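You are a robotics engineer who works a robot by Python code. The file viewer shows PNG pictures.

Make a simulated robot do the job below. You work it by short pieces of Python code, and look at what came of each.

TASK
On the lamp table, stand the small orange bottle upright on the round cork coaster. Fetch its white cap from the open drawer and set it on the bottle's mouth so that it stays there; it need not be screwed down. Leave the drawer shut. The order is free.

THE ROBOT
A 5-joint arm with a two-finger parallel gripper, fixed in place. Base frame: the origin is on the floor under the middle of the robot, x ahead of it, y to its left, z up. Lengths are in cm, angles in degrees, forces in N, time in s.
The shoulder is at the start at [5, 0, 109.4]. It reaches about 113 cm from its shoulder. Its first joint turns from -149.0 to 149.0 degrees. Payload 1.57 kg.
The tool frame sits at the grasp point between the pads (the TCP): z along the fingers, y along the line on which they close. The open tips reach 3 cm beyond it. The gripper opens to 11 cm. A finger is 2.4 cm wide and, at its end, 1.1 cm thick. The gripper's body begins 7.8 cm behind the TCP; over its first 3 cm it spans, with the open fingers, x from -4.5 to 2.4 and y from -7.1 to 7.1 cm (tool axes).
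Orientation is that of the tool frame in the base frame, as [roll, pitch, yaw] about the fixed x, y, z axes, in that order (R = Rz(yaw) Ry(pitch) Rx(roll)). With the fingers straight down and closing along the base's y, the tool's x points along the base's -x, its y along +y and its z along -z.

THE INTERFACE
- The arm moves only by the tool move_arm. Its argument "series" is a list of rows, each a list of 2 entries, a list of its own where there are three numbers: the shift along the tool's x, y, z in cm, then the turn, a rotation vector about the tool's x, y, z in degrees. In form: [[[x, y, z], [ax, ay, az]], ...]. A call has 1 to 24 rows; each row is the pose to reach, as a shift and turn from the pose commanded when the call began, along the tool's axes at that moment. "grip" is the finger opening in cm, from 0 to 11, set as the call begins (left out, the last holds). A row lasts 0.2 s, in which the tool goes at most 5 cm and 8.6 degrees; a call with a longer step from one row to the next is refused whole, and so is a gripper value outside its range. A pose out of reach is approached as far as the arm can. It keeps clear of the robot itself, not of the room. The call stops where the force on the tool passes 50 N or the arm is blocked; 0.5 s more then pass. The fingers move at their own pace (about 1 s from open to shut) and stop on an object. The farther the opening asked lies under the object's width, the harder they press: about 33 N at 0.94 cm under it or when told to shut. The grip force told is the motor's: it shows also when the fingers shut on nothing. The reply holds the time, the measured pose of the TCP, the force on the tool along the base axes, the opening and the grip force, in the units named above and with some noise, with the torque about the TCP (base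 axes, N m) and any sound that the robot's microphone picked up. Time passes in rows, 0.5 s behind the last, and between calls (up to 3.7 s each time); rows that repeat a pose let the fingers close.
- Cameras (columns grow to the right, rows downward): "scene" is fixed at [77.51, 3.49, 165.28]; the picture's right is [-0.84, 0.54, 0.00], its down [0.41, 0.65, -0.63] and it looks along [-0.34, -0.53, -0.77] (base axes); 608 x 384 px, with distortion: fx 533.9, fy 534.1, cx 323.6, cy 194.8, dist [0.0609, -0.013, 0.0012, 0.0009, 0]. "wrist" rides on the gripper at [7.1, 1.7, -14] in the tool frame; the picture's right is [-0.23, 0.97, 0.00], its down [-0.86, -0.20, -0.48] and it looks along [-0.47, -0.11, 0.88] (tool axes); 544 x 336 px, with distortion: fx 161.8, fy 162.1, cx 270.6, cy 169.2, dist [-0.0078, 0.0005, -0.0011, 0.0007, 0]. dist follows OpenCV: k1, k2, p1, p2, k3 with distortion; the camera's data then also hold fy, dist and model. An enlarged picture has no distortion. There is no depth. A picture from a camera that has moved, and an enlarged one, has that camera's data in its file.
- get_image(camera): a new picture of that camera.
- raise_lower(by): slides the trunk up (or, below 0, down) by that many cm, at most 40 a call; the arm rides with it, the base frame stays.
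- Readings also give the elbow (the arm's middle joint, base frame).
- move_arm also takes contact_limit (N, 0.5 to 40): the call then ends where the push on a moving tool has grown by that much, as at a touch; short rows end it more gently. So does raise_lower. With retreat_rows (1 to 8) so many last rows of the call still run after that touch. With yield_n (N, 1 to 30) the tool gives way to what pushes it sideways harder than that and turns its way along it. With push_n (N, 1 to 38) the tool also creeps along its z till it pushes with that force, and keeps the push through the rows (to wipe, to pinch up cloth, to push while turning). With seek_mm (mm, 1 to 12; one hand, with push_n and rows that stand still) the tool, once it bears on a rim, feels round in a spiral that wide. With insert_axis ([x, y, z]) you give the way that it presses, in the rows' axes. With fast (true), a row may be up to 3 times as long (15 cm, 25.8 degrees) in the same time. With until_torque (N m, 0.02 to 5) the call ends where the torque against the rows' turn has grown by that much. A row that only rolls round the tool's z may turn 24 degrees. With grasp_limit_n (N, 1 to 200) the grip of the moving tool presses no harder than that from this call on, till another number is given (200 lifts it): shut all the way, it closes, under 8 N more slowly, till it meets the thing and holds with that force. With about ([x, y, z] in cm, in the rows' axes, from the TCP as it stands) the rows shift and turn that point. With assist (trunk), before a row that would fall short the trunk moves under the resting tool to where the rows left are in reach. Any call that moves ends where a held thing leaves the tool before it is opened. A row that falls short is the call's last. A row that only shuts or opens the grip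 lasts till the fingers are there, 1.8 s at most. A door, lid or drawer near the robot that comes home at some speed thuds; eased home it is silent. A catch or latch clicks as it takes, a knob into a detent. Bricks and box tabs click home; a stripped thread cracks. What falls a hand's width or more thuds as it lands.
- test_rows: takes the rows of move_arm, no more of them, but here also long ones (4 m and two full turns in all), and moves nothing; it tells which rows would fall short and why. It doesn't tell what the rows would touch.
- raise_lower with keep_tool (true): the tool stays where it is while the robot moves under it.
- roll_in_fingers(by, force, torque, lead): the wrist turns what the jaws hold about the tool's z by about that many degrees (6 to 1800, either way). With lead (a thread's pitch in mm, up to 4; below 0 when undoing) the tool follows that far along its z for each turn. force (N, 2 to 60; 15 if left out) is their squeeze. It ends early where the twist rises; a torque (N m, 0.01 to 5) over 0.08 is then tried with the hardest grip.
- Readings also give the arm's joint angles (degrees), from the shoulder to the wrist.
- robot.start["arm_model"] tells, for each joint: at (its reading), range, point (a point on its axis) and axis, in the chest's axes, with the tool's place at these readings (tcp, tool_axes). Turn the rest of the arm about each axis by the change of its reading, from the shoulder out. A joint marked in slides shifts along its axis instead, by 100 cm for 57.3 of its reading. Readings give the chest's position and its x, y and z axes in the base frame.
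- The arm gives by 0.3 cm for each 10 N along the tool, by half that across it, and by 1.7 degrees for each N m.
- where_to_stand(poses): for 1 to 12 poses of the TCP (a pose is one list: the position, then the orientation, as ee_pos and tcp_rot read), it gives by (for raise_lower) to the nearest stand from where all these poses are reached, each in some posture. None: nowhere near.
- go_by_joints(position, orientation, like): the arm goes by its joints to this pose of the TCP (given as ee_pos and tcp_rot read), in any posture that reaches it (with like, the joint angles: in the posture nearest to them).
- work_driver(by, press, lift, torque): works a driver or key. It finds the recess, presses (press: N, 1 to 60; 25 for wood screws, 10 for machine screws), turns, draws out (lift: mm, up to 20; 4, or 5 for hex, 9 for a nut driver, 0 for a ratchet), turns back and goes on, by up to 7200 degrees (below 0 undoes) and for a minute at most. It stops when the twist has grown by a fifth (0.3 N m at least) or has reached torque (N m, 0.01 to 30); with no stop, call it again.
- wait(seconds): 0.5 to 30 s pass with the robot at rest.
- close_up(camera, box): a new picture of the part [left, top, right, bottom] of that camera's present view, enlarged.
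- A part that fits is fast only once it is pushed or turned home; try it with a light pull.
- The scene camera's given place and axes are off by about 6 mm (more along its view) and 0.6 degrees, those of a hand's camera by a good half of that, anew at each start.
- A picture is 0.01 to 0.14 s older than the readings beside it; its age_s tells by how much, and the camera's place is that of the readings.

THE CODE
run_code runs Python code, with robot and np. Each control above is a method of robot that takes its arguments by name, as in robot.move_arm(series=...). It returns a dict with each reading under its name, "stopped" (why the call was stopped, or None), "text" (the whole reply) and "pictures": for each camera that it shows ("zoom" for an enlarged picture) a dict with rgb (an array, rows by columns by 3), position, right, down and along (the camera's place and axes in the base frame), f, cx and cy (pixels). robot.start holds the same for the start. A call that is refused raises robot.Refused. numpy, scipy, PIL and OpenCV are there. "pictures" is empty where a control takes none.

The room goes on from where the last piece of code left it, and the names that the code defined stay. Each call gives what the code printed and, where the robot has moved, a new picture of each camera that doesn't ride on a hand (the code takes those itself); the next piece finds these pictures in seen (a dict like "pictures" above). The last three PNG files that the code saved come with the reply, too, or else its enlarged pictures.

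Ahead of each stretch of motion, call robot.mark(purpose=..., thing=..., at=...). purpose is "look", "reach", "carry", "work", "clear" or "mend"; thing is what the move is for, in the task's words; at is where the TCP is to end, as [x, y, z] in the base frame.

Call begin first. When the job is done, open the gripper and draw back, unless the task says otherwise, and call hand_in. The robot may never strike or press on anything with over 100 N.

Request:
begin()

```text
The code runs in /workdir/runs/start0.
time_s: 0.0
ee_pos: [-1.39, -58.97, 85.54]
tcp_rot: [180.0, 0.0, 179.9]
force: [0.4, -0.4, 0.4]
ft_torque: [0.02, 0.0, 0.04]
width: 10.98
grasp_force: 0.1
joint angles: [96.3, 0.0, 0.0, 4.2, -0.1, -89.9, -96.3]
elbow: [-0.18, -49.22, 109.36]
trunk travel left (down, up): [-58.9, 38.1]
chest position: [-0.1, -0.06, 109.3]
chest axes: [[1.0, 0.0004, 0.0002], [-0.0004, 1.0, 0.0], [-0.0002, 0.0, 1.0]]
at 0 s; pictures: scene
```

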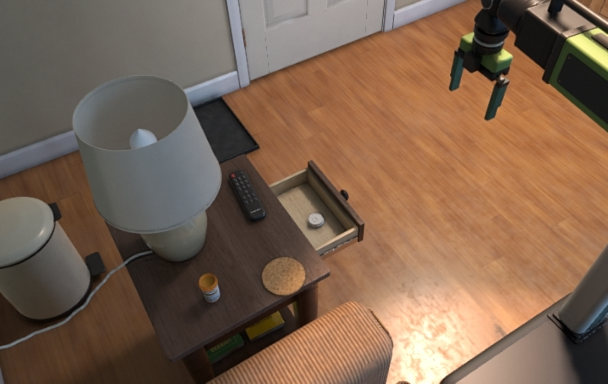

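```python
import json
s=robot.start
for k,v in s.items():
    if k not in('pictures',): print(k, v)
for c,p in s['pictures'].items():
    print(c,{k:v for k,v in p.items() if k!='rgb'})
from PIL import Image
def save(p,name,scale=1):
    im=Image.fromarray(np.asarray(p['rgb']).astype(np.uint8))
    if scale!=1: im=im.resize((int(im.width*scale),int(im.height*scale)),Image.LANCZOS)
    im.save(name)
z1=robot.close_up(camera='scene',box=[180,140,380,340])
print({k:v for k,v in z1['pictures']['zoom'].items() if k!='rgb'}, z1['pictures']['zoom']['rgb'].shape)
save(z1['pictures']['zoom'],'z1.png')
w=robot.get_image(camera='wrist')
save(w['pictures']['wrist'],'w0.png',2)
save(s['pictures']['scene'],'s0.png',2)
print(w['text'])
```

```text
stopped None
text time_s: 0.0
ee_pos: [-1.39, -58.97, 85.54]
tcp_rot: [180.0, 0.0, 179.9]
force: [0.4, -0.4, 0.4]
ft_torque: [0.02, 0.0, 0.04]
width: 10.98
grasp_force: 0.1
joint angles: [96.3, 0.0, 0.0, 4.2, -0.1, -89.9, -96.3]
elbow: [-0.18, -49.22, 109.36]
trunk travel left (down, up): [-58.9, 38.1]
chest position: [-0.1, -0.06, 109.3]
chest axes: [[1.0, 0.0004, 0.0002], [-0.0004, 1.0, 0.0], [-0.0002, 0.0, 1.0]]
time_s 0.0
ee_pos [-1.39, -58.97, 85.54]
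tcp_rot [180.0, 0.0, 179.9]
force [0.4, -0.4, 0.4]
ft_torque [0.02, 0.0, 0.04]
width 10.98
grasp_force 0.1
joint angles [96.3, 0.0, 0.0, 4.2, -0.1, -89.9, -96.3]
elbow [-0.18, -49.22, 109.36]
trunk travel left (down, up) [-58.9, 38.1]
chest position [-0.1, -0.06, 109.3]
chest axes [[1.0, 0.0004, 0.0002], [-0.0004, 1.0, 0.0], [-0.0002, 0.0, 1.0]]
arm_model {'at': [96.27, 0.0, 0.0, 4.18, -0.06, -89.94, -96.26], 'range': [[-147.0, 147.0], [0.0, 0.0], [0.0, 0.0], [0.0, 22.0], [-164.0, 164.0], [-115.0, 115.0], [-172.0, 172.0]], 'point': [[5.02, 0.0, -10.99], [5.03, 0.0, 0.01], [0.66, -39.76, 0.02], [-0.36, -48.99, 0.02], [-0.36, -48.99, 0.02], [-1.45, -58.93, 0.02], [-1.46, -58.94, -6.48]], 'axis': [[-0.0002, 0.0, -1.0], [0.0, 0.0, 0.0], [0.0, 0.0, 0.0], [-0.1093, -0.994, 0.0001], [-0.1093, -0.994, 0.0001], [-0.994, 0.1093, 0.0012], [-0.0013, -0.0009, -1.0]], 'slides': [False, False, False, True, False, False, False], 'tcp': [-1.48, -58.95, -23.78], 'tool_axes': [[-1.0, 0.0003, 0.0013], [0.0003, 1.0, -0.0009], [-0.0013, -0.0009, -1.0]]}
scene {'position': array([ 77.51,   3.49, 165.28]), 'right': array([-0.8442,  0.536 ,  0.    ]), 'down': array([ 0.4149,  0.6535, -0.6331]), 'along': array([-0.3393, -0.5344, -0.7741]), 'f': 533.9, 'cx': 323.6, 'cy': 194.8, 'fy': 534.1, 'dist': array([ 0.0609, -0.013 ,  0.0012,  0.0009,  0.    ]), 'model': 'radial', 'age_s': 0.04}
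wrist {'position': array([ -8.65, -57.34,  99.58]), 'right': array([ 0.2273,  0.9739, -0.0011]), 'down': array([ 0.8555, -0.1991,  0.478 ]), 'along': array([ 0.4653, -0.1096, -0.8784]), 'f': 161.8, 'cx': 270.6, 'cy': 169.2, 'fy': 162.1, 'dist': array([-0.0078,  0.0005, -0.0011,  0.0007,  0.    ]), 'model': 'radial', 'age_s': 0.033}
{'position': array([ 77.51,   3.49, 165.28]), 'right': array([-0.8442,  0.536 ,  0.    ]), 'down': array([ 0.4149,  0.6535, -0.6331]), 'along': array([-0.3393, -0.5344, -0.7741]), 'f': 1029.9, 'cx': 387.6, 'cy': 105.5, 'age_s': 0.04} (384, 608, 3)
taken
at 0 s; pictures: z1.png, w0.png, s0.png
```

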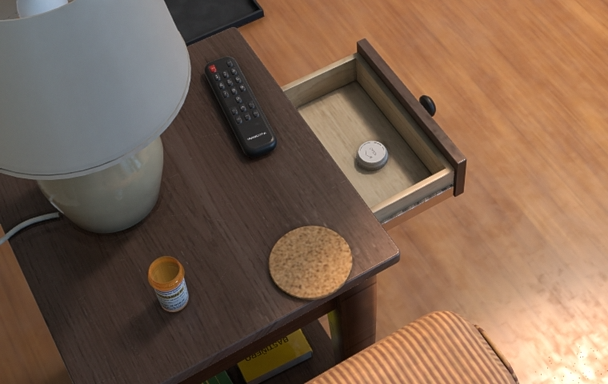

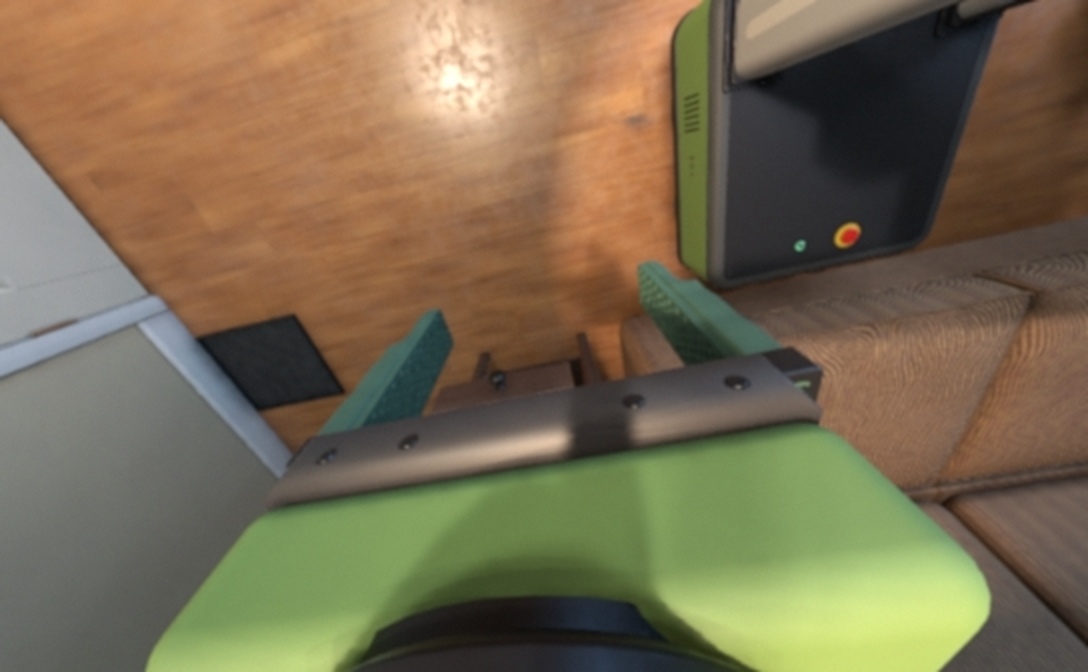

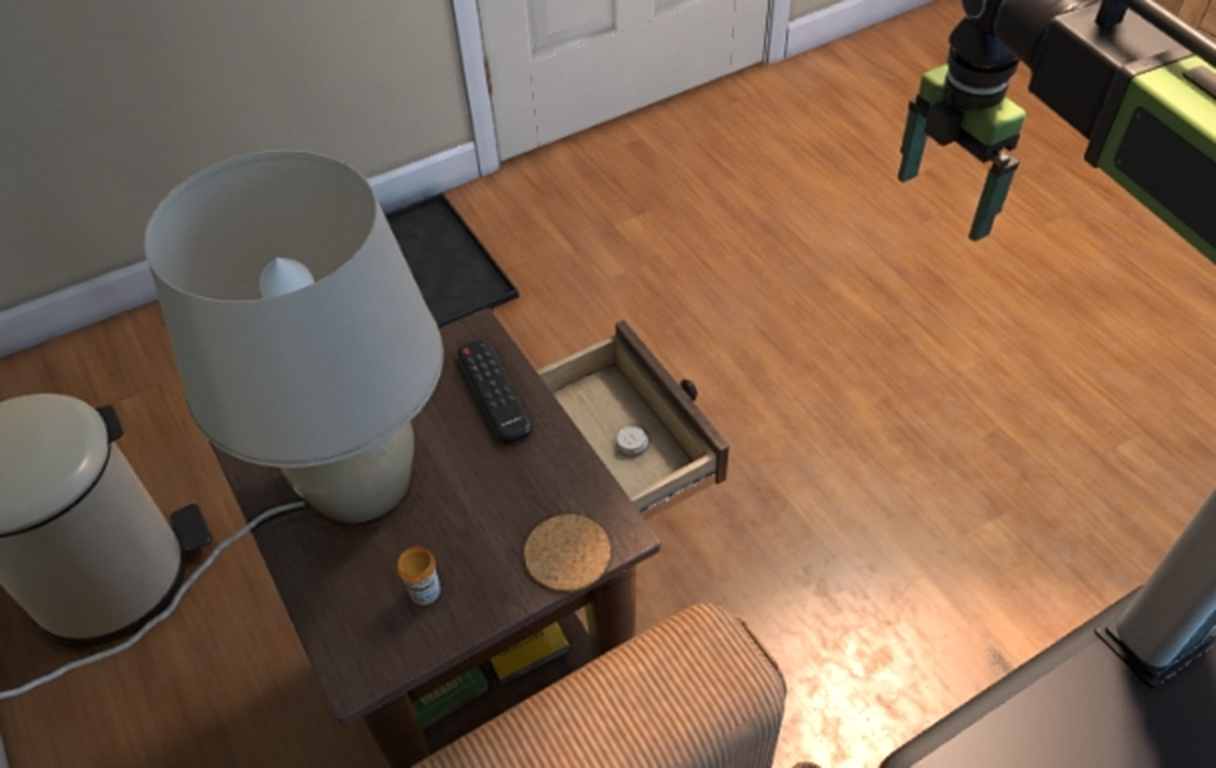

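```python
Z={}
for n,b in dict(bottle=[180,262,240,312],cap=[285,195,345,245],coaster=[250,248,320,303]).items():
    Z[n]=robot.close_up(camera='scene',box=b)['pictures']['zoom']
    print(n,{k:v for k,v in Z[n].items() if k in('f','cx','cy')})
    save(Z[n],n+'.png',2)
```

```text
bottle {'f': 4119.6, 'cx': 1176.5, 'cy': -515.4}
cap {'f': 4105.7, 'cx': 370.0, 'cy': -1.4}
coaster {'f': 3745.7, 'cx': 574.5, 'cy': -372.3}
at 0 s; pictures: bottle.png, cap.png, coaster.png
```

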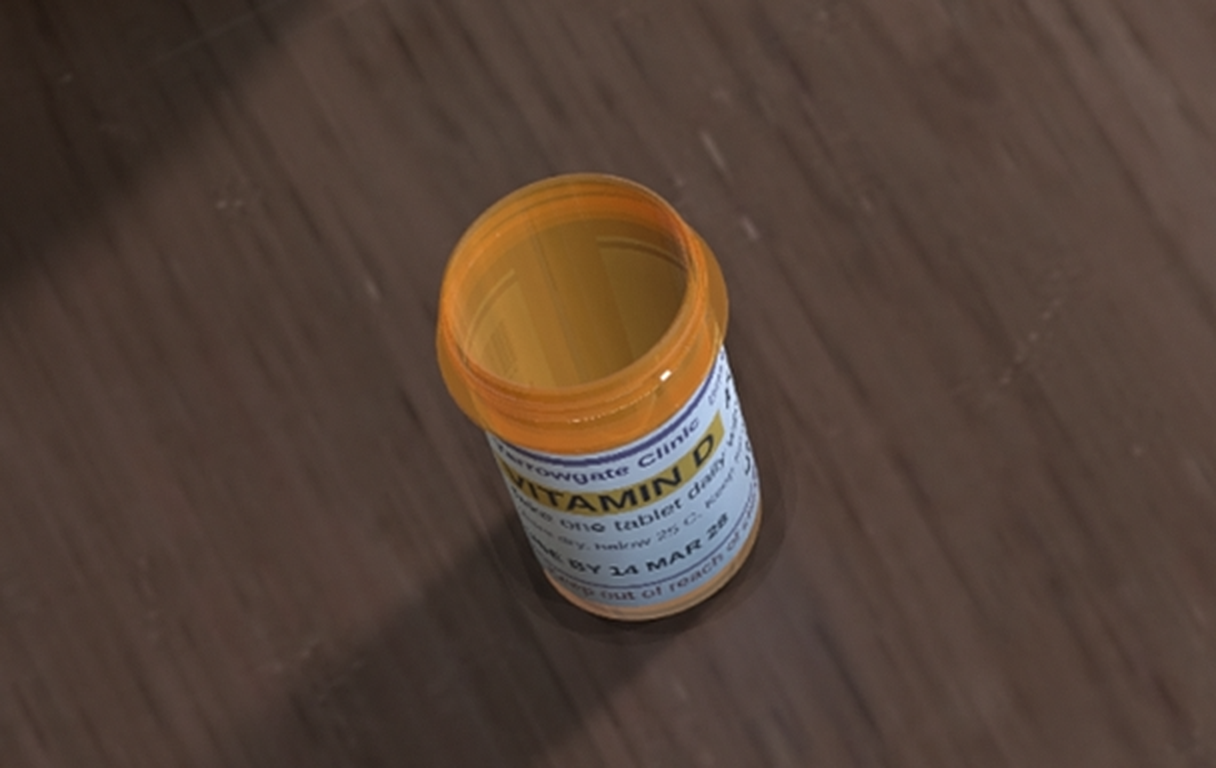

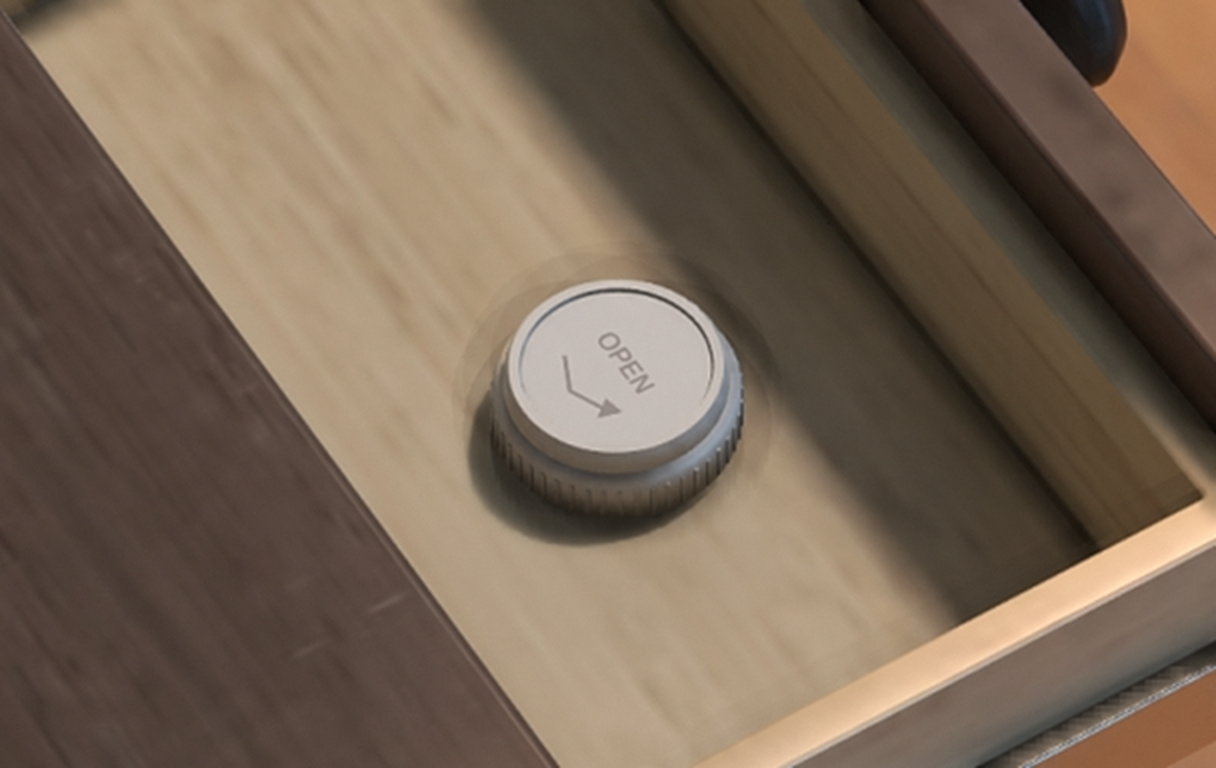

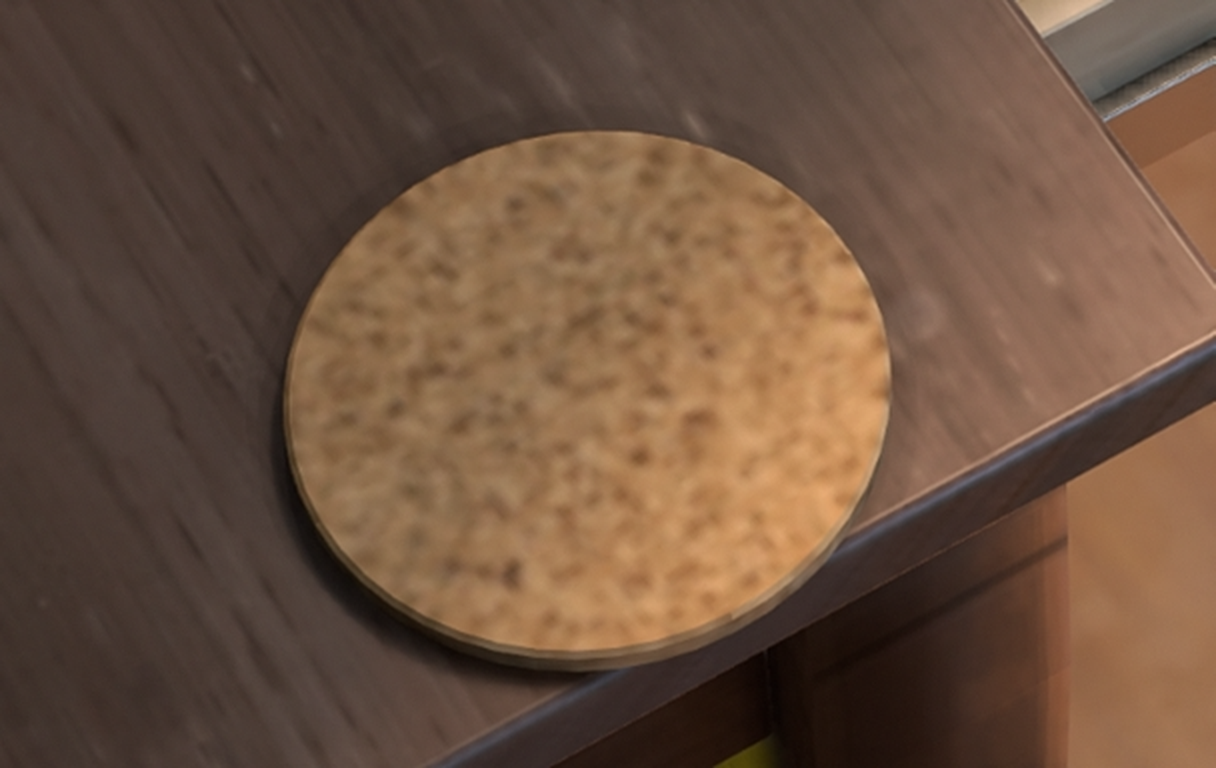

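```python
import cv2
from scipy.spatial.transform import Rotation as Rot
def ray(p,u,v):
    fx=p['f'];fy=p.get('fy',fx)
    if 'dist' in p and p['dist'] is not None:
        K=np.array([[fx,0,p['cx']],[0,fy,p['cy']],[0,0,1]])
        x,y=cv2.undistortPoints(np.array([[[u,v]]],float),K,np.array(p['dist'],float))[0,0]
    else: x,y=(u-p['cx'])/fx,(v-p['cy'])/fy
    d=np.array(p['right'])*x+np.array(p['down'])*y+np.array(p['along'])
    return np.array(p['position'],float),d/np.linalg.norm(d)
def atz(p,u,v,z):
    o,d=ray(p,u,v); return o+d*(z-o[2])/d[2]
def proj(p,X):
    X=np.atleast_2d(np.array(X,float))-np.array(p['position'])
    c=np.stack([X@np.array(p['right']),X@np.array(p['down']),X@np.array(p['along'])],1)
    x=c[:,0]/c[:,2];y=c[:,1]/c[:,2]
    if 'dist' in p and p['dist'] is not None:
        k1,k2,p1,p2,k3=p['dist'];r2=x*x+y*y;g=1+k1*r2+k2*r2**2+k3*r2**3
        x,y=x*g+2*p1*x*y+p2*(r2+2*x*x),y*g+p1*(r2+2*y*y)+2*p2*x*y
    return np.stack([x*p['f']+p['cx'],y*p.get('fy',p['f'])+p['cy']],1)
def tri(*rays):
    A=np.zeros((3,3));b=np.zeros(3)
    for o,d in rays:
        M=np.eye(3)-np.outer(d,d);A+=M;b+=M@o
    X=np.linalg.solve(A,b)
    return X,[np.linalg.norm((np.eye(3)-np.outer(d,d))@(X-o)) for o,d in rays]
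Z['wk']=robot.close_up(camera='wrist',box=[210,150,320,215])['pictures']['zoom']
save(Z['wk'],'wk.png',2)
Z['dr']=robot.close_up(camera='scene',box=[255,150,385,265])['pictures']['zoom']
save(Z['dr'],'dr.png',2)
Z['leg']=robot.close_up(camera='scene',box=[150,255,400,384])['pictures']['zoom']
save(Z['leg'],'leg.png',2)
S0=s['pictures']['scene'];W0=w['pictures']['wrist']
```

```text
at 0 s; pictures: wk.png, dr.png, leg.png
```

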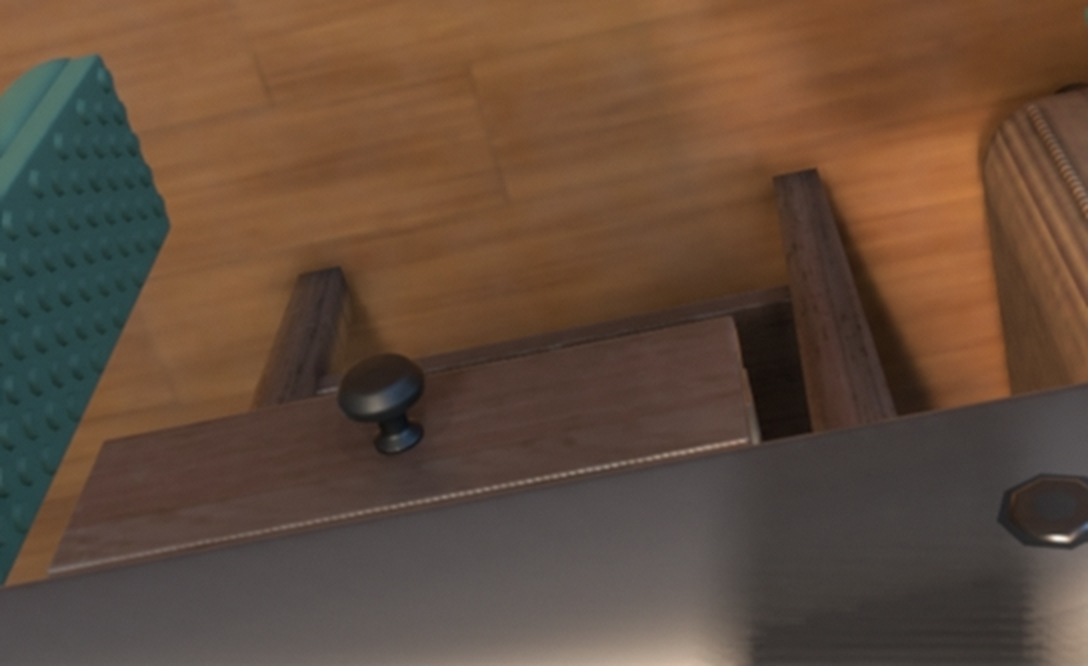

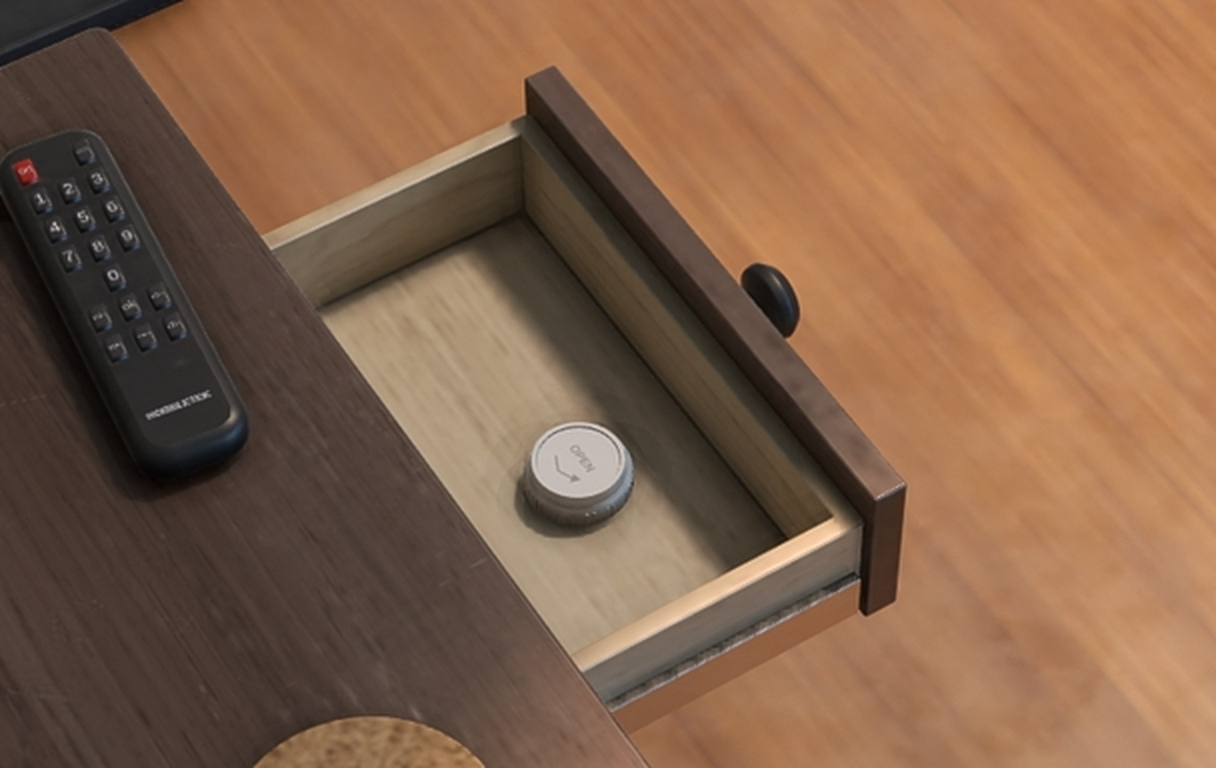

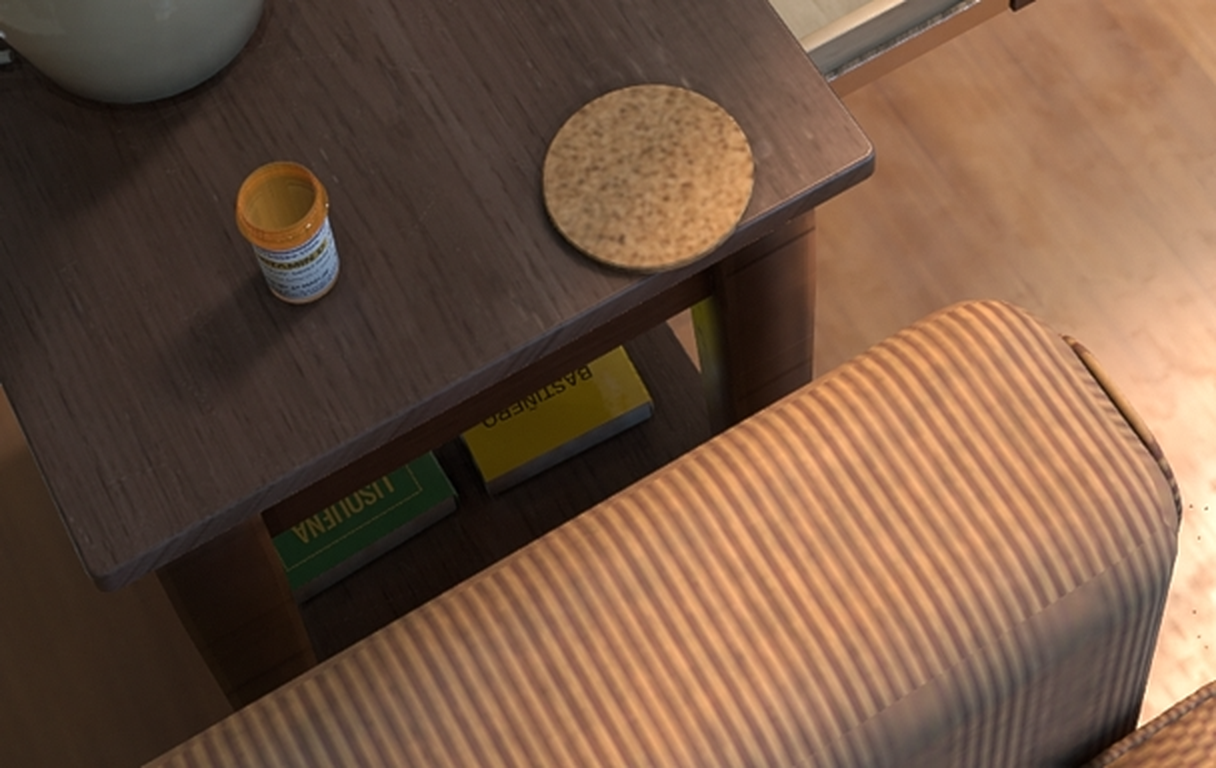

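```python
np.set_printoptions(precision=2,suppress=True)
def r2(n,u,v): return ray(Z[n],u/2-.25,v/2-.25)
def a2(n,u,v,z): return atz(Z[n],u/2-.25,v/2-.25,z)
for nm,a,b in [('topnear',(905,486),(750,440)),('topfar',(555,66),(50,572)),('knob',(771,298),(381,387)),('botnear',(896,601),(734,316))]:
    print(nm,tri(r2('dr',*a),r2('wk',*b)))
print('legs',a2('wk',775,177,0),a2('wk',817,169,0),a2('wk',300,274,0),a2('wk',341,266,0))
for z in (56,58,60,62):
    print(z,'corner',a2('leg',875,150,z),a2('leg',100,580,z),a2('dr',105,25,z),'coaster',a2('coaster',588,392,z+.5),'bottle',a2('bottle',650,530,z))
for z in (46,48,50,52): print(z,a2('cap',617,365,z))
```

```text
topnear (array([ 25.26, -59.73,  54.78]), [np.float64(0.3071007567005022), np.float64(0.30710075670049336)])
topfar (array([ 25.11, -85.45,  55.12]), [np.float64(0.3111366604972476), np.float64(0.3111366604972721)])
knob (array([ 22.6 , -72.71,  51.12]), [np.float64(0.32220976297687565), np.float64(0.3222097629769016)])
botnear (array([ 25.17, -59.7 ,  46.97]), [np.float64(0.3129228870780803), np.float64(0.31292288707806576)])
legs [ 44.97 -57.34   0.  ] [ 45.02 -54.36   0.  ] [ 44.99 -92.42   0.  ] [ 45.02 -89.31   0.  ]
56 corner [ 40.75 -51.6   56.  ] [ 80.72 -51.48  56.  ] [ 40.37 -96.54  56.  ] coaster [ 50.87 -55.95  56.5 ] bottle [ 66.97 -60.25  56.  ]
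58 corner [ 41.42 -50.59  58.  ] [ 80.66 -50.47  58.  ] [ 41.05 -94.7   58.  ] coaster [ 51.36 -54.86  58.5 ] bottle [ 67.17 -59.09  58.  ]
60 corner [ 42.09 -49.58  60.  ] [ 80.6  -49.47  60.  ] [ 41.73 -92.87  60.  ] coaster [ 51.85 -53.77  60.5 ] bottle [ 67.36 -57.92  60.  ]
62 corner [ 42.76 -48.58  62.  ] [ 80.54 -48.46  62.  ] [ 42.41 -91.04  62.  ] coaster [ 52.34 -52.67  62.5 ] bottle [ 67.55 -56.75  62.  ]
46 [ 31.72 -72.8   46.  ]
48 [ 32.49 -71.52  48.  ]
50 [ 33.25 -70.24  50.  ]
52 [ 34.02 -68.96  52.  ]
at 0 s; pictures: none, as the robot has not moved
```

```python
Z['lamp']=robot.close_up(camera='scene',box=[40,65,280,275])['pictures']['zoom']
save(Z['lamp'],'lamp.png',2)
Z['hand']=robot.close_up(camera='scene',box=[430,0,608,140])['pictures']['zoom']
save(Z['hand'],'hand.png',2)
Z['lb']=robot.close_up(camera='scene',box=[115,195,235,275])['pictures']['zoom']
save(Z['lb'],'lb.png',2)
```

```text
at 0 s; pictures: lamp.png, hand.png, lb.png
```

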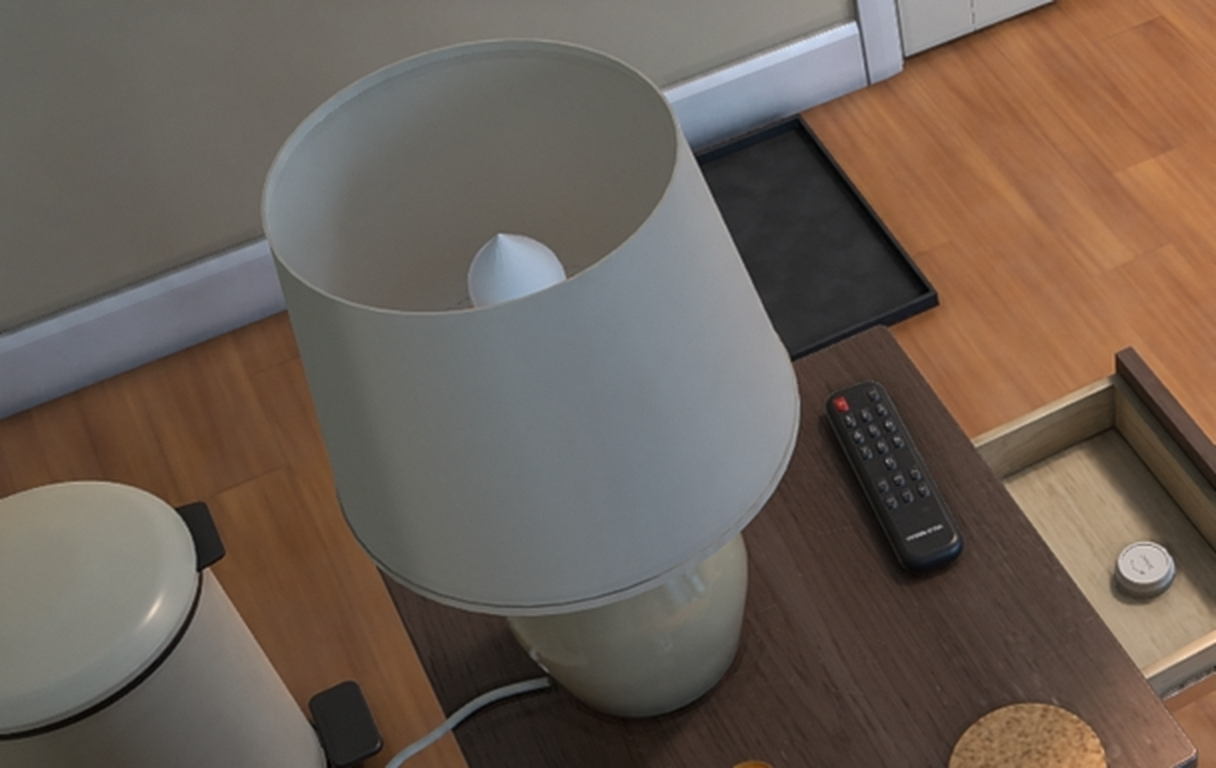

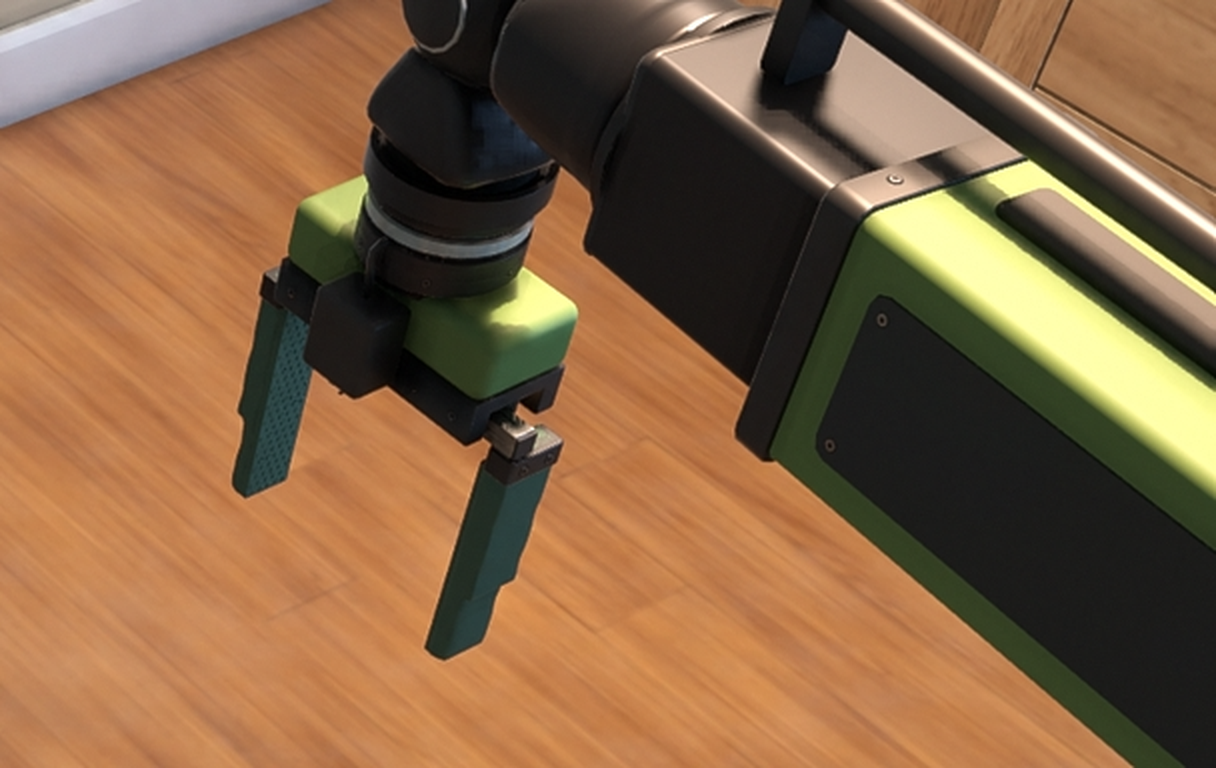

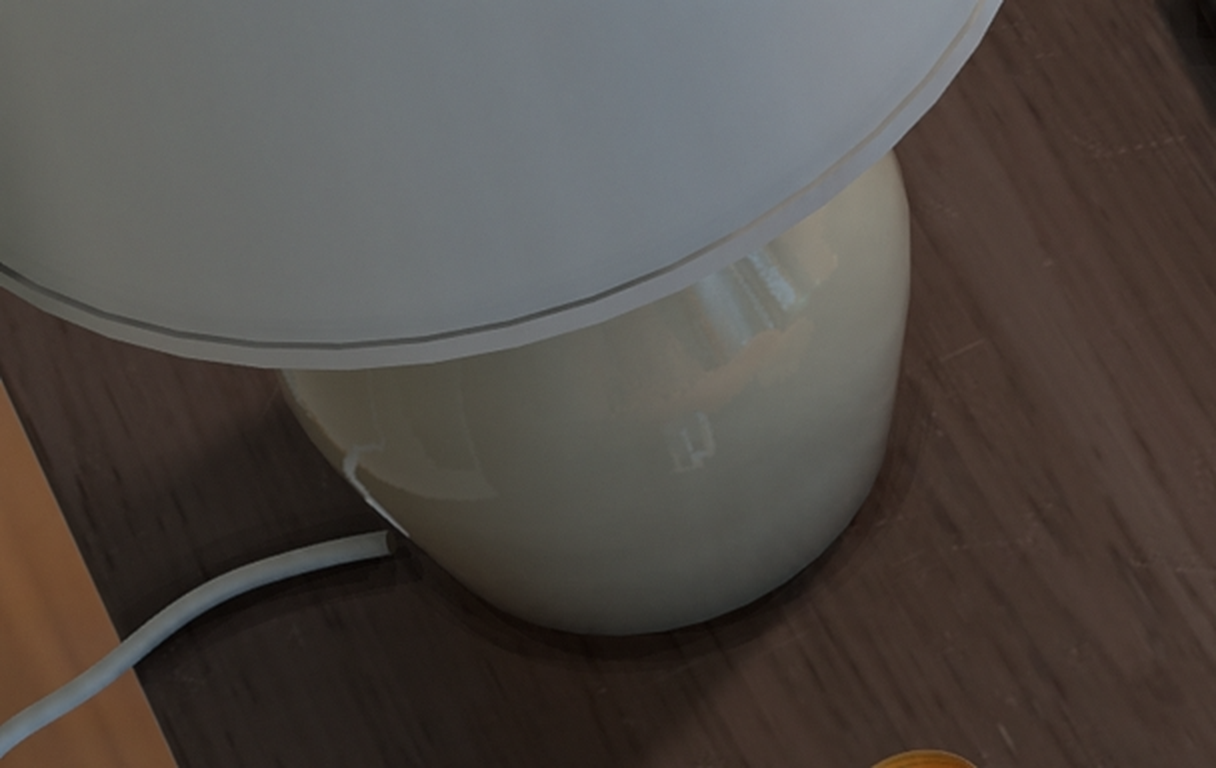

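```python
from scipy.optimize import least_squares
def circ(P):
    P=np.array(P)[:,:2];A=np.c_[2*P,np.ones(len(P))];c=np.linalg.lstsq(A,(P**2).sum(1),rcond=None)[0]
    r=np.sqrt(c[2]+c[0]**2+c[1]**2);return np.array([c[0],c[1],r,np.std(np.linalg.norm(P-c[:2],axis=1))])
def cz(n,pts,z): return circ([a2(n,u,v,z) for u,v in pts])
base=[(500,608),(560,629),(620,635),(700,623),(780,587),(840,537),(872,490)]
print('base',cz('lb',base,58.3))
sb=[(345,520),(380,570),(450,605),(530,616),(620,600),(700,563),(760,510),(795,440),(800,400)]
st=[(262,205),(290,135),(380,68),(510,38),(610,57),(670,110),(679,150),(650,220),(570,280),(430,314),(320,293),(275,255)]
for z in (78,82,86,90): print('sb',z,cz('lamp',sb,z))
for z in (98,102,106,110): print('st',z,cz('lamp',st,z))
co=[(290,390),(320,290),(420,183),(600,130),(750,167),(850,255),(889,370),(850,510),(740,610),(580,651),(420,612),(320,510)]
print('coaster',cz('coaster',co,58.5))
bt=[(445,305),(470,235),(530,185),(590,173),(660,195),(700,245),(705,290),(675,350),(610,390),(540,398),(475,372)]
bb=[(548,575),(580,605),(640,620),(700,605),(745,565),(761,520)]
print('bbottom',cz('bottle',bb,58))
for z in (63,64,65,66): print('btop',z,cz('bottle',bt,z))
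ct=[(508,365),(530,315),(615,280),(690,302),(726,365),(700,422),(618,453),(540,428)]
for z in (49,50,51): print('captop',z,cz('cap',ct,z))
cb=[(492,440),(520,487),(560,508),(620,518),(680,503),(725,465),(745,410)]
for z in (47.5,48,48.5,49): print('capbot',z,cz('cap',cb,z))
for z in (47,48,49): print('floorcorner',a2('dr',524,212,z))
for z in (52,53,54): print('top inner',a2('dr',522,135,z),a2('dr',833,516,z))
print(a2('dr',526,79,55),a2('dr',875,502,55),a2('dr',905,486,55))
# fingertips check
for y in (-5.5,5.5):
  print(proj(Z['hand'],[[-1.39+1.2,-58.97+y,82.54],[-1.39-1.2,-58.97+y,82.54],[-1.39+1.2,-58.97+y*1.2,82.54],[-1.39-1.2,-58.97+y*1.2,82.54]])*2+.5)
```

```text
base [ 67.36 -76.93   5.92   0.01]
sb 78 [ 67.29 -78.64  13.32   0.03]
sb 82 [ 67.76 -74.88  12.71   0.03]
sb 86 [ 68.23 -71.11  12.1    0.03]
sb 90 [ 68.7  -67.35  11.49   0.03]
st 98 [ 67.32 -79.16  10.36   0.04]
st 102 [ 67.93 -74.24   9.74   0.04]
st 106 [ 68.54 -69.33   9.13   0.03]
st 110 [ 69.14 -64.41   8.51   0.03]
coaster [ 51.26 -54.96   4.9    0.02]
bbottom [ 67.09 -59.22   1.62   0.01]
btop 63 [ 66.9  -60.28   1.83   0.02]
btop 64 [ 67.   -59.66   1.81   0.02]
btop 65 [ 67.11 -59.03   1.8    0.02]
btop 66 [ 67.21 -58.41   1.78   0.02]
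captop 49 [ 32.88 -70.87   1.91   0.01]
captop 50 [ 33.26 -70.23   1.9    0.01]
captop 51 [ 33.65 -69.59   1.88   0.01]
capbot 47.5 [ 32.89 -70.95   2.29   0.02]
capbot 48 [ 33.08 -70.63   2.28   0.02]
capbot 48.5 [ 33.26 -70.32   2.27   0.02]
capbot 49 [ 33.45 -70.     2.26   0.02]
floorcorner [ 27.01 -84.89  47.  ]
floorcorner [ 27.44 -84.14  48.  ]
floorcorner [ 27.86 -83.4   49.  ]
top inner [ 26.97 -84.9   52.  ] [ 27.09 -61.31  52.  ]
top inner [ 27.41 -84.12  53.  ] [ 27.54 -60.74  53.  ]
top inner [ 27.86 -83.34  54.  ] [ 27.98 -60.17  54.  ]
[ 26.52 -85.17  55.  ] [ 26.7  -59.28  55.  ] [ 25.3  -59.28  55.  ]
[[223.94 501.99]
 [266.48 482.56]
 [207.13 487.94]
 [249.59 468.68]]
[[400.96 650.05]
 [444.37 628.68]
 [419.61 665.65]
 [463.11 644.08]]
at 0 s; pictures: none, as the robot has not moved
```

```python
def RM(rpy): return Rot.from_euler('xyz',rpy,degrees=True).as_matrix()
def RPY(R): return Rot.from_matrix(R).as_euler('xyz',degrees=True)
def Rtool(head,tilt):
    # head: heading (deg) of tool -x when vertical; tilt: fingers lean toward the heading
    return Rot.from_euler('z',head,degrees=True).as_matrix()@Rot.from_euler('y',-tilt,degrees=True).as_matrix()@np.diag([-1.,1,-1])
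def rel(p0,R0,p,R):
    return [list(map(float,R0.T@(np.array(p)-p0))),list(map(float,Rot.from_matrix(R0.T@R).as_rotvec(degrees=True)))]
P=np.array(s['ee_pos']);R=RM(s['tcp_rot'])
print(Rtool(-43.6,30))
for dz in (2,5,10,20):
    print(dz,robot.test_rows(series=[rel(P,R,P+[0,0,-dz],R)])['text'])
print(robot.test_rows(series=[rel(P,R,[40,-55,80],Rtool(-43.6,20)),rel(P,R,[60,-53,70],Rtool(-43.6,30)),rel(P,R,[67.1,-59.2,62],Rtool(-43.6,30))])['text'])
print(robot.where_to_stand(poses=[[67.1,-59.2,62]+list(RPY(Rtool(-43.6,30)))])['text'])
print(robot.where_to_stand(poses=[[33.2,-70.3,51.6]+list(RPY(Rtool(0,0)))])['text'])
# sofa arm
Z['sofa']=robot.close_up(camera='wrist',box=[290,130,440,230])['pictures']['zoom']
save(Z['sofa'],'sofa.png',2)
```

```text
[[-0.63  0.69  0.36]
 [ 0.6   0.72 -0.34]
 [-0.5   0.   -0.87]]
2 would fall short: row 1 (row 1: the arm can't take that pose from this posture; short by 2.0 cm and 0.0 degrees; no clear posture reaches the last pose from here; with assist the robot looks for a place from which the rows are in reach)
5 would fall short: row 1 (row 1: the arm can't take that pose from this posture; short by 5.0 cm and 0.0 degrees; the last pose is in reach with the trunk moved by -5.0 cm; with assist the robot looks for a place from which the rows are in reach)
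10 would fall short: row 1 (row 1: the arm can't take that pose from this posture; short by 10.0 cm and 0.0 degrees; the last pose is in reach with the trunk moved by -10.0 cm; with assist the robot looks for a place from which the rows are in reach)
20 would fall short: row 1 (row 1: the arm can't take that pose from this posture; short by 20.0 cm and 0.0 degrees; the last pose is in reach with the trunk moved by -20.0 cm; with assist the robot looks for a place from which the rows are in reach)
would fall short: row 1, 2, 3 (row 1: the arm can't take that pose from this posture; short by 40.8 cm and 46.0 degrees; no clear posture reaches the last pose from here; with assist the robot looks for a place from which the rows are in reach)
by: None
by: None
at 0 s; pictures: scene, sofa.png
```

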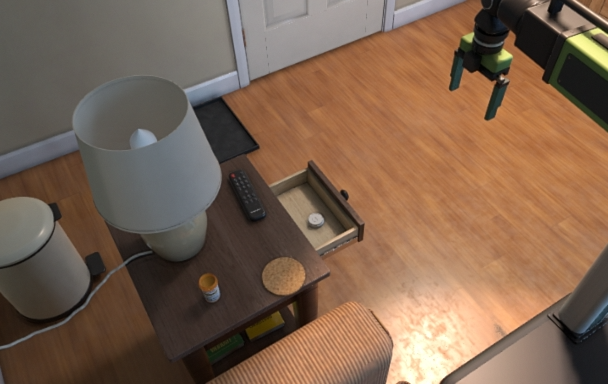

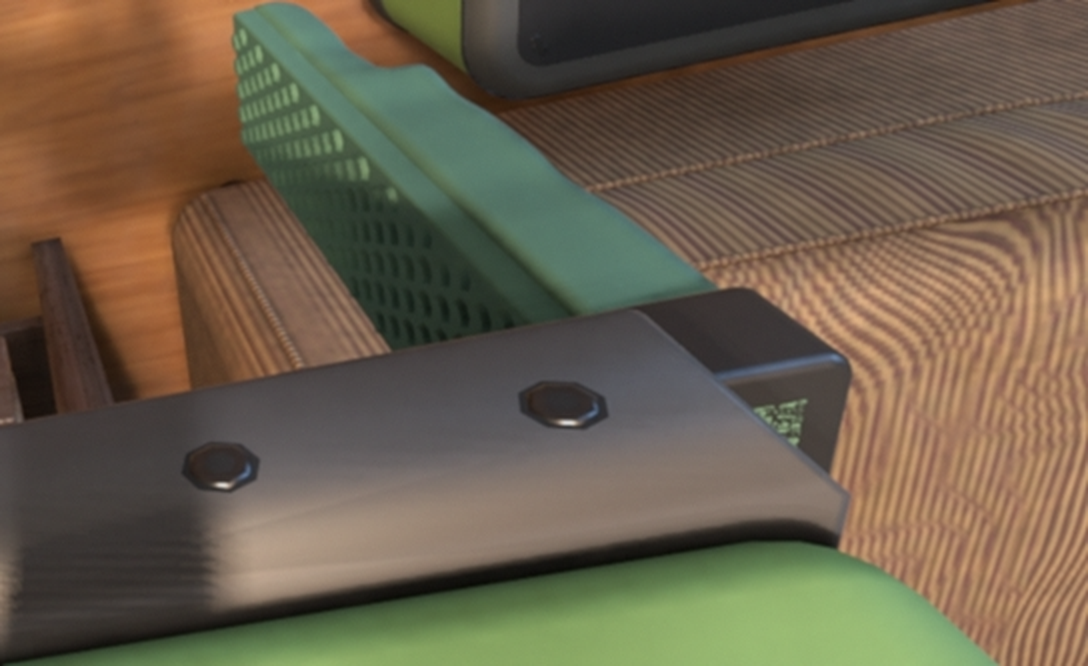

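```python
o,d=r2('sofa',190,380);print([ (o+d*(x-o[0])/d[0]) for x in (36,38,40,42)])
o,d=r2('sofa',177,230);print([ (o+d*(x-o[0])/d[0]) for x in (36,38,40,42)])
for uv in [(600,508),(965,302),(1065,336),(1180,510),(900,690)]:
    print(uv,[a2('leg',*uv,z) for z in (55,60,65,70)])
L=23.8;SH=np.array([4.93,-0.06])
def pose_w(az,r,tilt,chest,head=None):
    # wrist centre at azimuth az, radius r
    Rr=Rtool(az if head is None else head,tilt)
    wc=np.array([SH[0]+r*np.cos(np.radians(az)),SH[1]+r*np.sin(np.radians(az)),chest+0.04])
    return wc+L*Rr[:,2],Rr
def pose_xy(x,y,head,tilt,chest):
    Rr=Rtool(head,tilt)
    return np.array([x,y,chest+0.04+L*Rr[2,2]]),Rr
def azr(x,y): return np.degrees(np.arctan2(y-SH[1],x-SH[0])),np.hypot(x-SH[0],y-SH[1])
print(azr(*P[:2]),azr(67.1,-59.2),azr(51.3,-55),azr(33.2,-70.3))
def ease(n):
    t=np.arange(1,n+1)/n;return 0.5*t+0.5*(3*t*t-2*t**3)
az0,r0=azr(*P[:2])
poses=[pose_w(az0+(-43.6-az0)*t,r0+(55-r0)*t,50*t,109.3,head=-43.6*t) for t in ease(20)]
rows=[rel(P,R,*q) for q in poses]
print(robot.test_rows(series=rows)['text'])
print([np.round(q[0],1) for q in poses[::3]],poses[-1][0])
```

```text
[array([ 36.  , -48.84,  40.18]), array([ 38.  , -48.46,  37.52]), array([ 40.  , -48.08,  34.86]), array([ 42.  , -47.7 ,  32.19])]
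[array([ 36.  , -45.3 ,  19.51]), array([ 38.  , -44.76,  15.92]), array([ 40.  , -44.22,  12.33]), array([ 42.  , -43.68,   8.75])]
(600, 508) [array([ 60.72, -43.18,  55.  ]), array([ 61.48, -41.06,  60.  ]), array([ 62.24, -38.95,  65.  ]), array([ 63.  , -36.83,  70.  ])]
(965, 302) [array([ 41.32, -42.91,  55.  ]), array([ 42.96, -40.8 ,  60.  ]), array([ 44.6, -38.7,  65. ]), array([ 46.24, -36.59,  70.  ])]
(1065, 336) [array([ 38.38, -38.96,  55.  ]), array([ 40.16, -37.03,  60.  ]), array([ 41.93, -35.11,  65.  ]), array([ 43.7 , -33.19,  70.  ])]
(1180, 510) [array([ 39.01, -29.29,  55.  ]), array([ 40.76, -27.8 ,  60.  ]), array([ 42.5 , -26.31,  65.  ]), array([ 44.25, -24.83,  70.  ])]
(900, 690) [array([ 53.92, -29.23,  55.  ]), array([ 54.98, -27.74,  60.  ]), array([ 56.05, -26.26,  65.  ]), array([ 57.12, -24.78,  70.  ])]
(np.float64(-96.12340197989604), np.float64(59.24804216174573)) (np.float64(-43.56920185447362), np.float64(85.80587683836113)) (np.float64(-49.835244413135996), np.float64(71.89284039457614)) (np.float64(-68.0763379690623), np.float64(75.71558954402983))
every row is in reach
[array([  0.8, -59. ,  85.5]), array([ 10. , -59. ,  85.7]), array([ 21.7, -58.5,  86.4]), array([ 33.9, -57.4,  87.8]), array([ 44.5, -55.6,  89.7]), array([ 52.3, -53.3,  91.8]), array([ 57. , -51.1,  93.6])] [ 57.96 -50.56  94.04]
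at 0 s; pictures: scene
```

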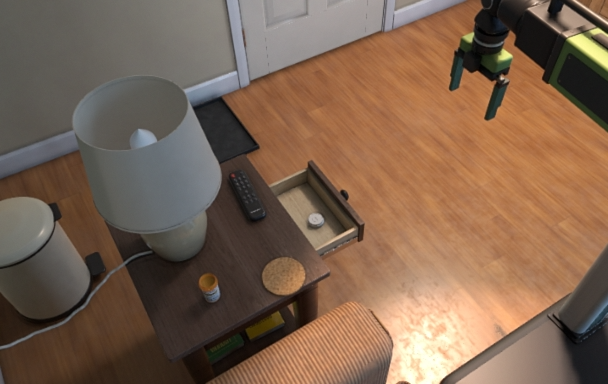

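```python
state=dict(P=P.copy(),R=R.copy(),chest=109.3)
def rd(r):
    state['last']=r;state['chest']=r['chest position'][2]
    print({k:r[k] for k in ('time_s','ee_pos','tcp_rot','force','width','grasp_force','joint angles','chest position','stopped')})
def go(poses,**kw):
    rows=[rel(state['P'],state['R'],*q) for q in poses]
    t=robot.test_rows(series=rows)['text']
    if 'every row' not in t: print('TEST',t);return None
    r=robot.move_arm(series=rows,**kw);rd(r)
    if r['stopped']: state['P']=np.array(r['ee_pos']);state['R']=RM(r['tcp_rot']);print(r['text'])
    else: state['P']=np.array(poses[-1][0]);state['R']=poses[-1][1]
    print('cmd',state['P'],'err',np.array(r['ee_pos'])-state['P'],Rot.from_matrix(RM(r['tcp_rot'])@state['R'].T).as_rotvec(degrees=True))
    return r
def lift(by,**kw):
    c=state['chest'];r=robot.raise_lower(by=float(by),**kw);rd(r)
    state['P']=state['P']+[0,0,(state['chest']-c) if r['stopped'] else by]
    if r['stopped']: print(r['text'])
    print('cmd',state['P'],'err',np.array(r['ee_pos'])-state['P'])
    return r
poses=[pose_w(az0+(-43.6-az0)*t,r0+(58.5-r0)*t,50*t,109.3,head=-43.6*t) for t in ease(20)]
robot.mark(purpose='reach',thing='small orange bottle',at=[67.1,-59.2,62.0])
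r=go(poses,grip=7.0)
W1=robot.get_image(camera='wrist')['pictures']['wrist'];save(W1,'w1.png',2)
print(proj(W1,[[67.1,-59.2,64.7],[51.3,-55,58.5],[33.2,-70.3,50]]))
```

```text
{'time_s': 4.6, 'ee_pos': [60.32, -53.02, 93.99], 'tcp_rot': [-179.7, 49.8, 136.7], 'force': [-0.3, -0.4, -0.5], 'width': 7.01, 'grasp_force': 0.2, 'joint angles': [43.7, 0.0, 0.0, 3.7, 0.1, -40.2, -0.3], 'chest position': [-0.09, -0.07, 109.31], 'stopped': None}
cmd [ 60.5  -52.98  94.04] err [-0.18 -0.04 -0.05] [-0.    0.28  0.07]
[[ 251.69   28.71]
 [ 151.02 -113.89]
 [ -23.26 -117.37]]
at 5 s; pictures: scene, w1.png
```

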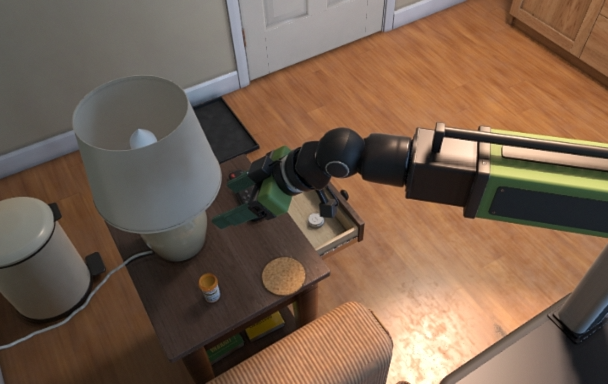

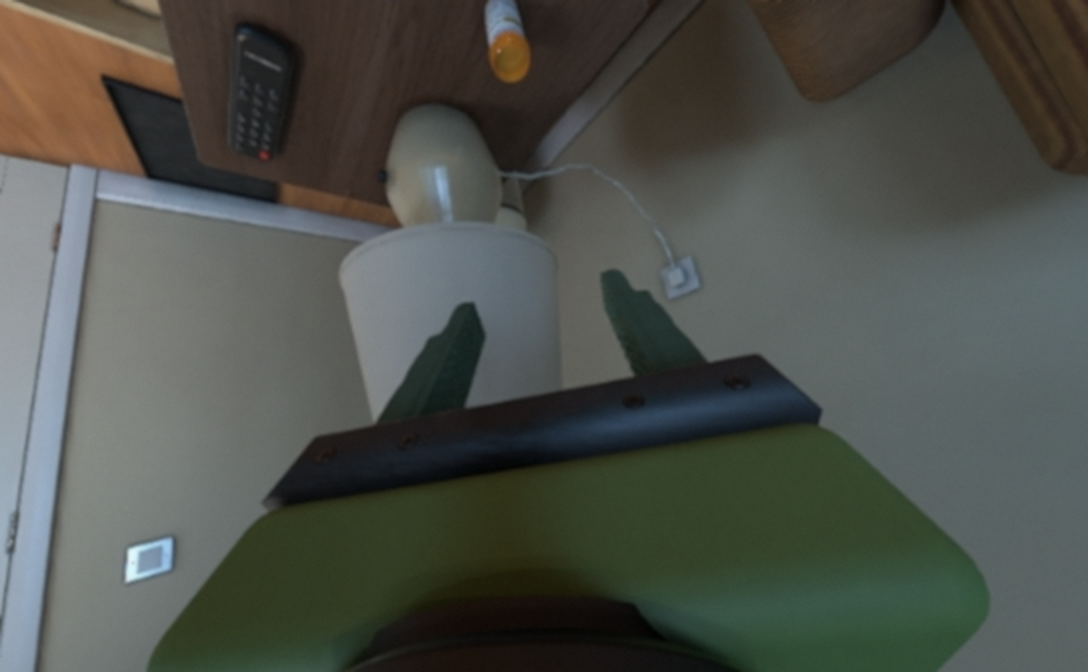

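```python
Z['b1']=robot.close_up(camera='wrist',box=[210,0,300,56])['pictures']['zoom'];save(Z['b1'],'b1.png',2)
Z['rem1']=robot.close_up(camera='wrist',box=[70,0,220,100])['pictures']['zoom'];save(Z['rem1'],'rem1.png',2)
Z['h1']=robot.close_up(camera='scene',box=[200,125,380,240])['pictures']['zoom'];save(Z['h1'],'h1.png',2)
```

```text
at 5 s; pictures: b1.png, rem1.png, h1.png
```

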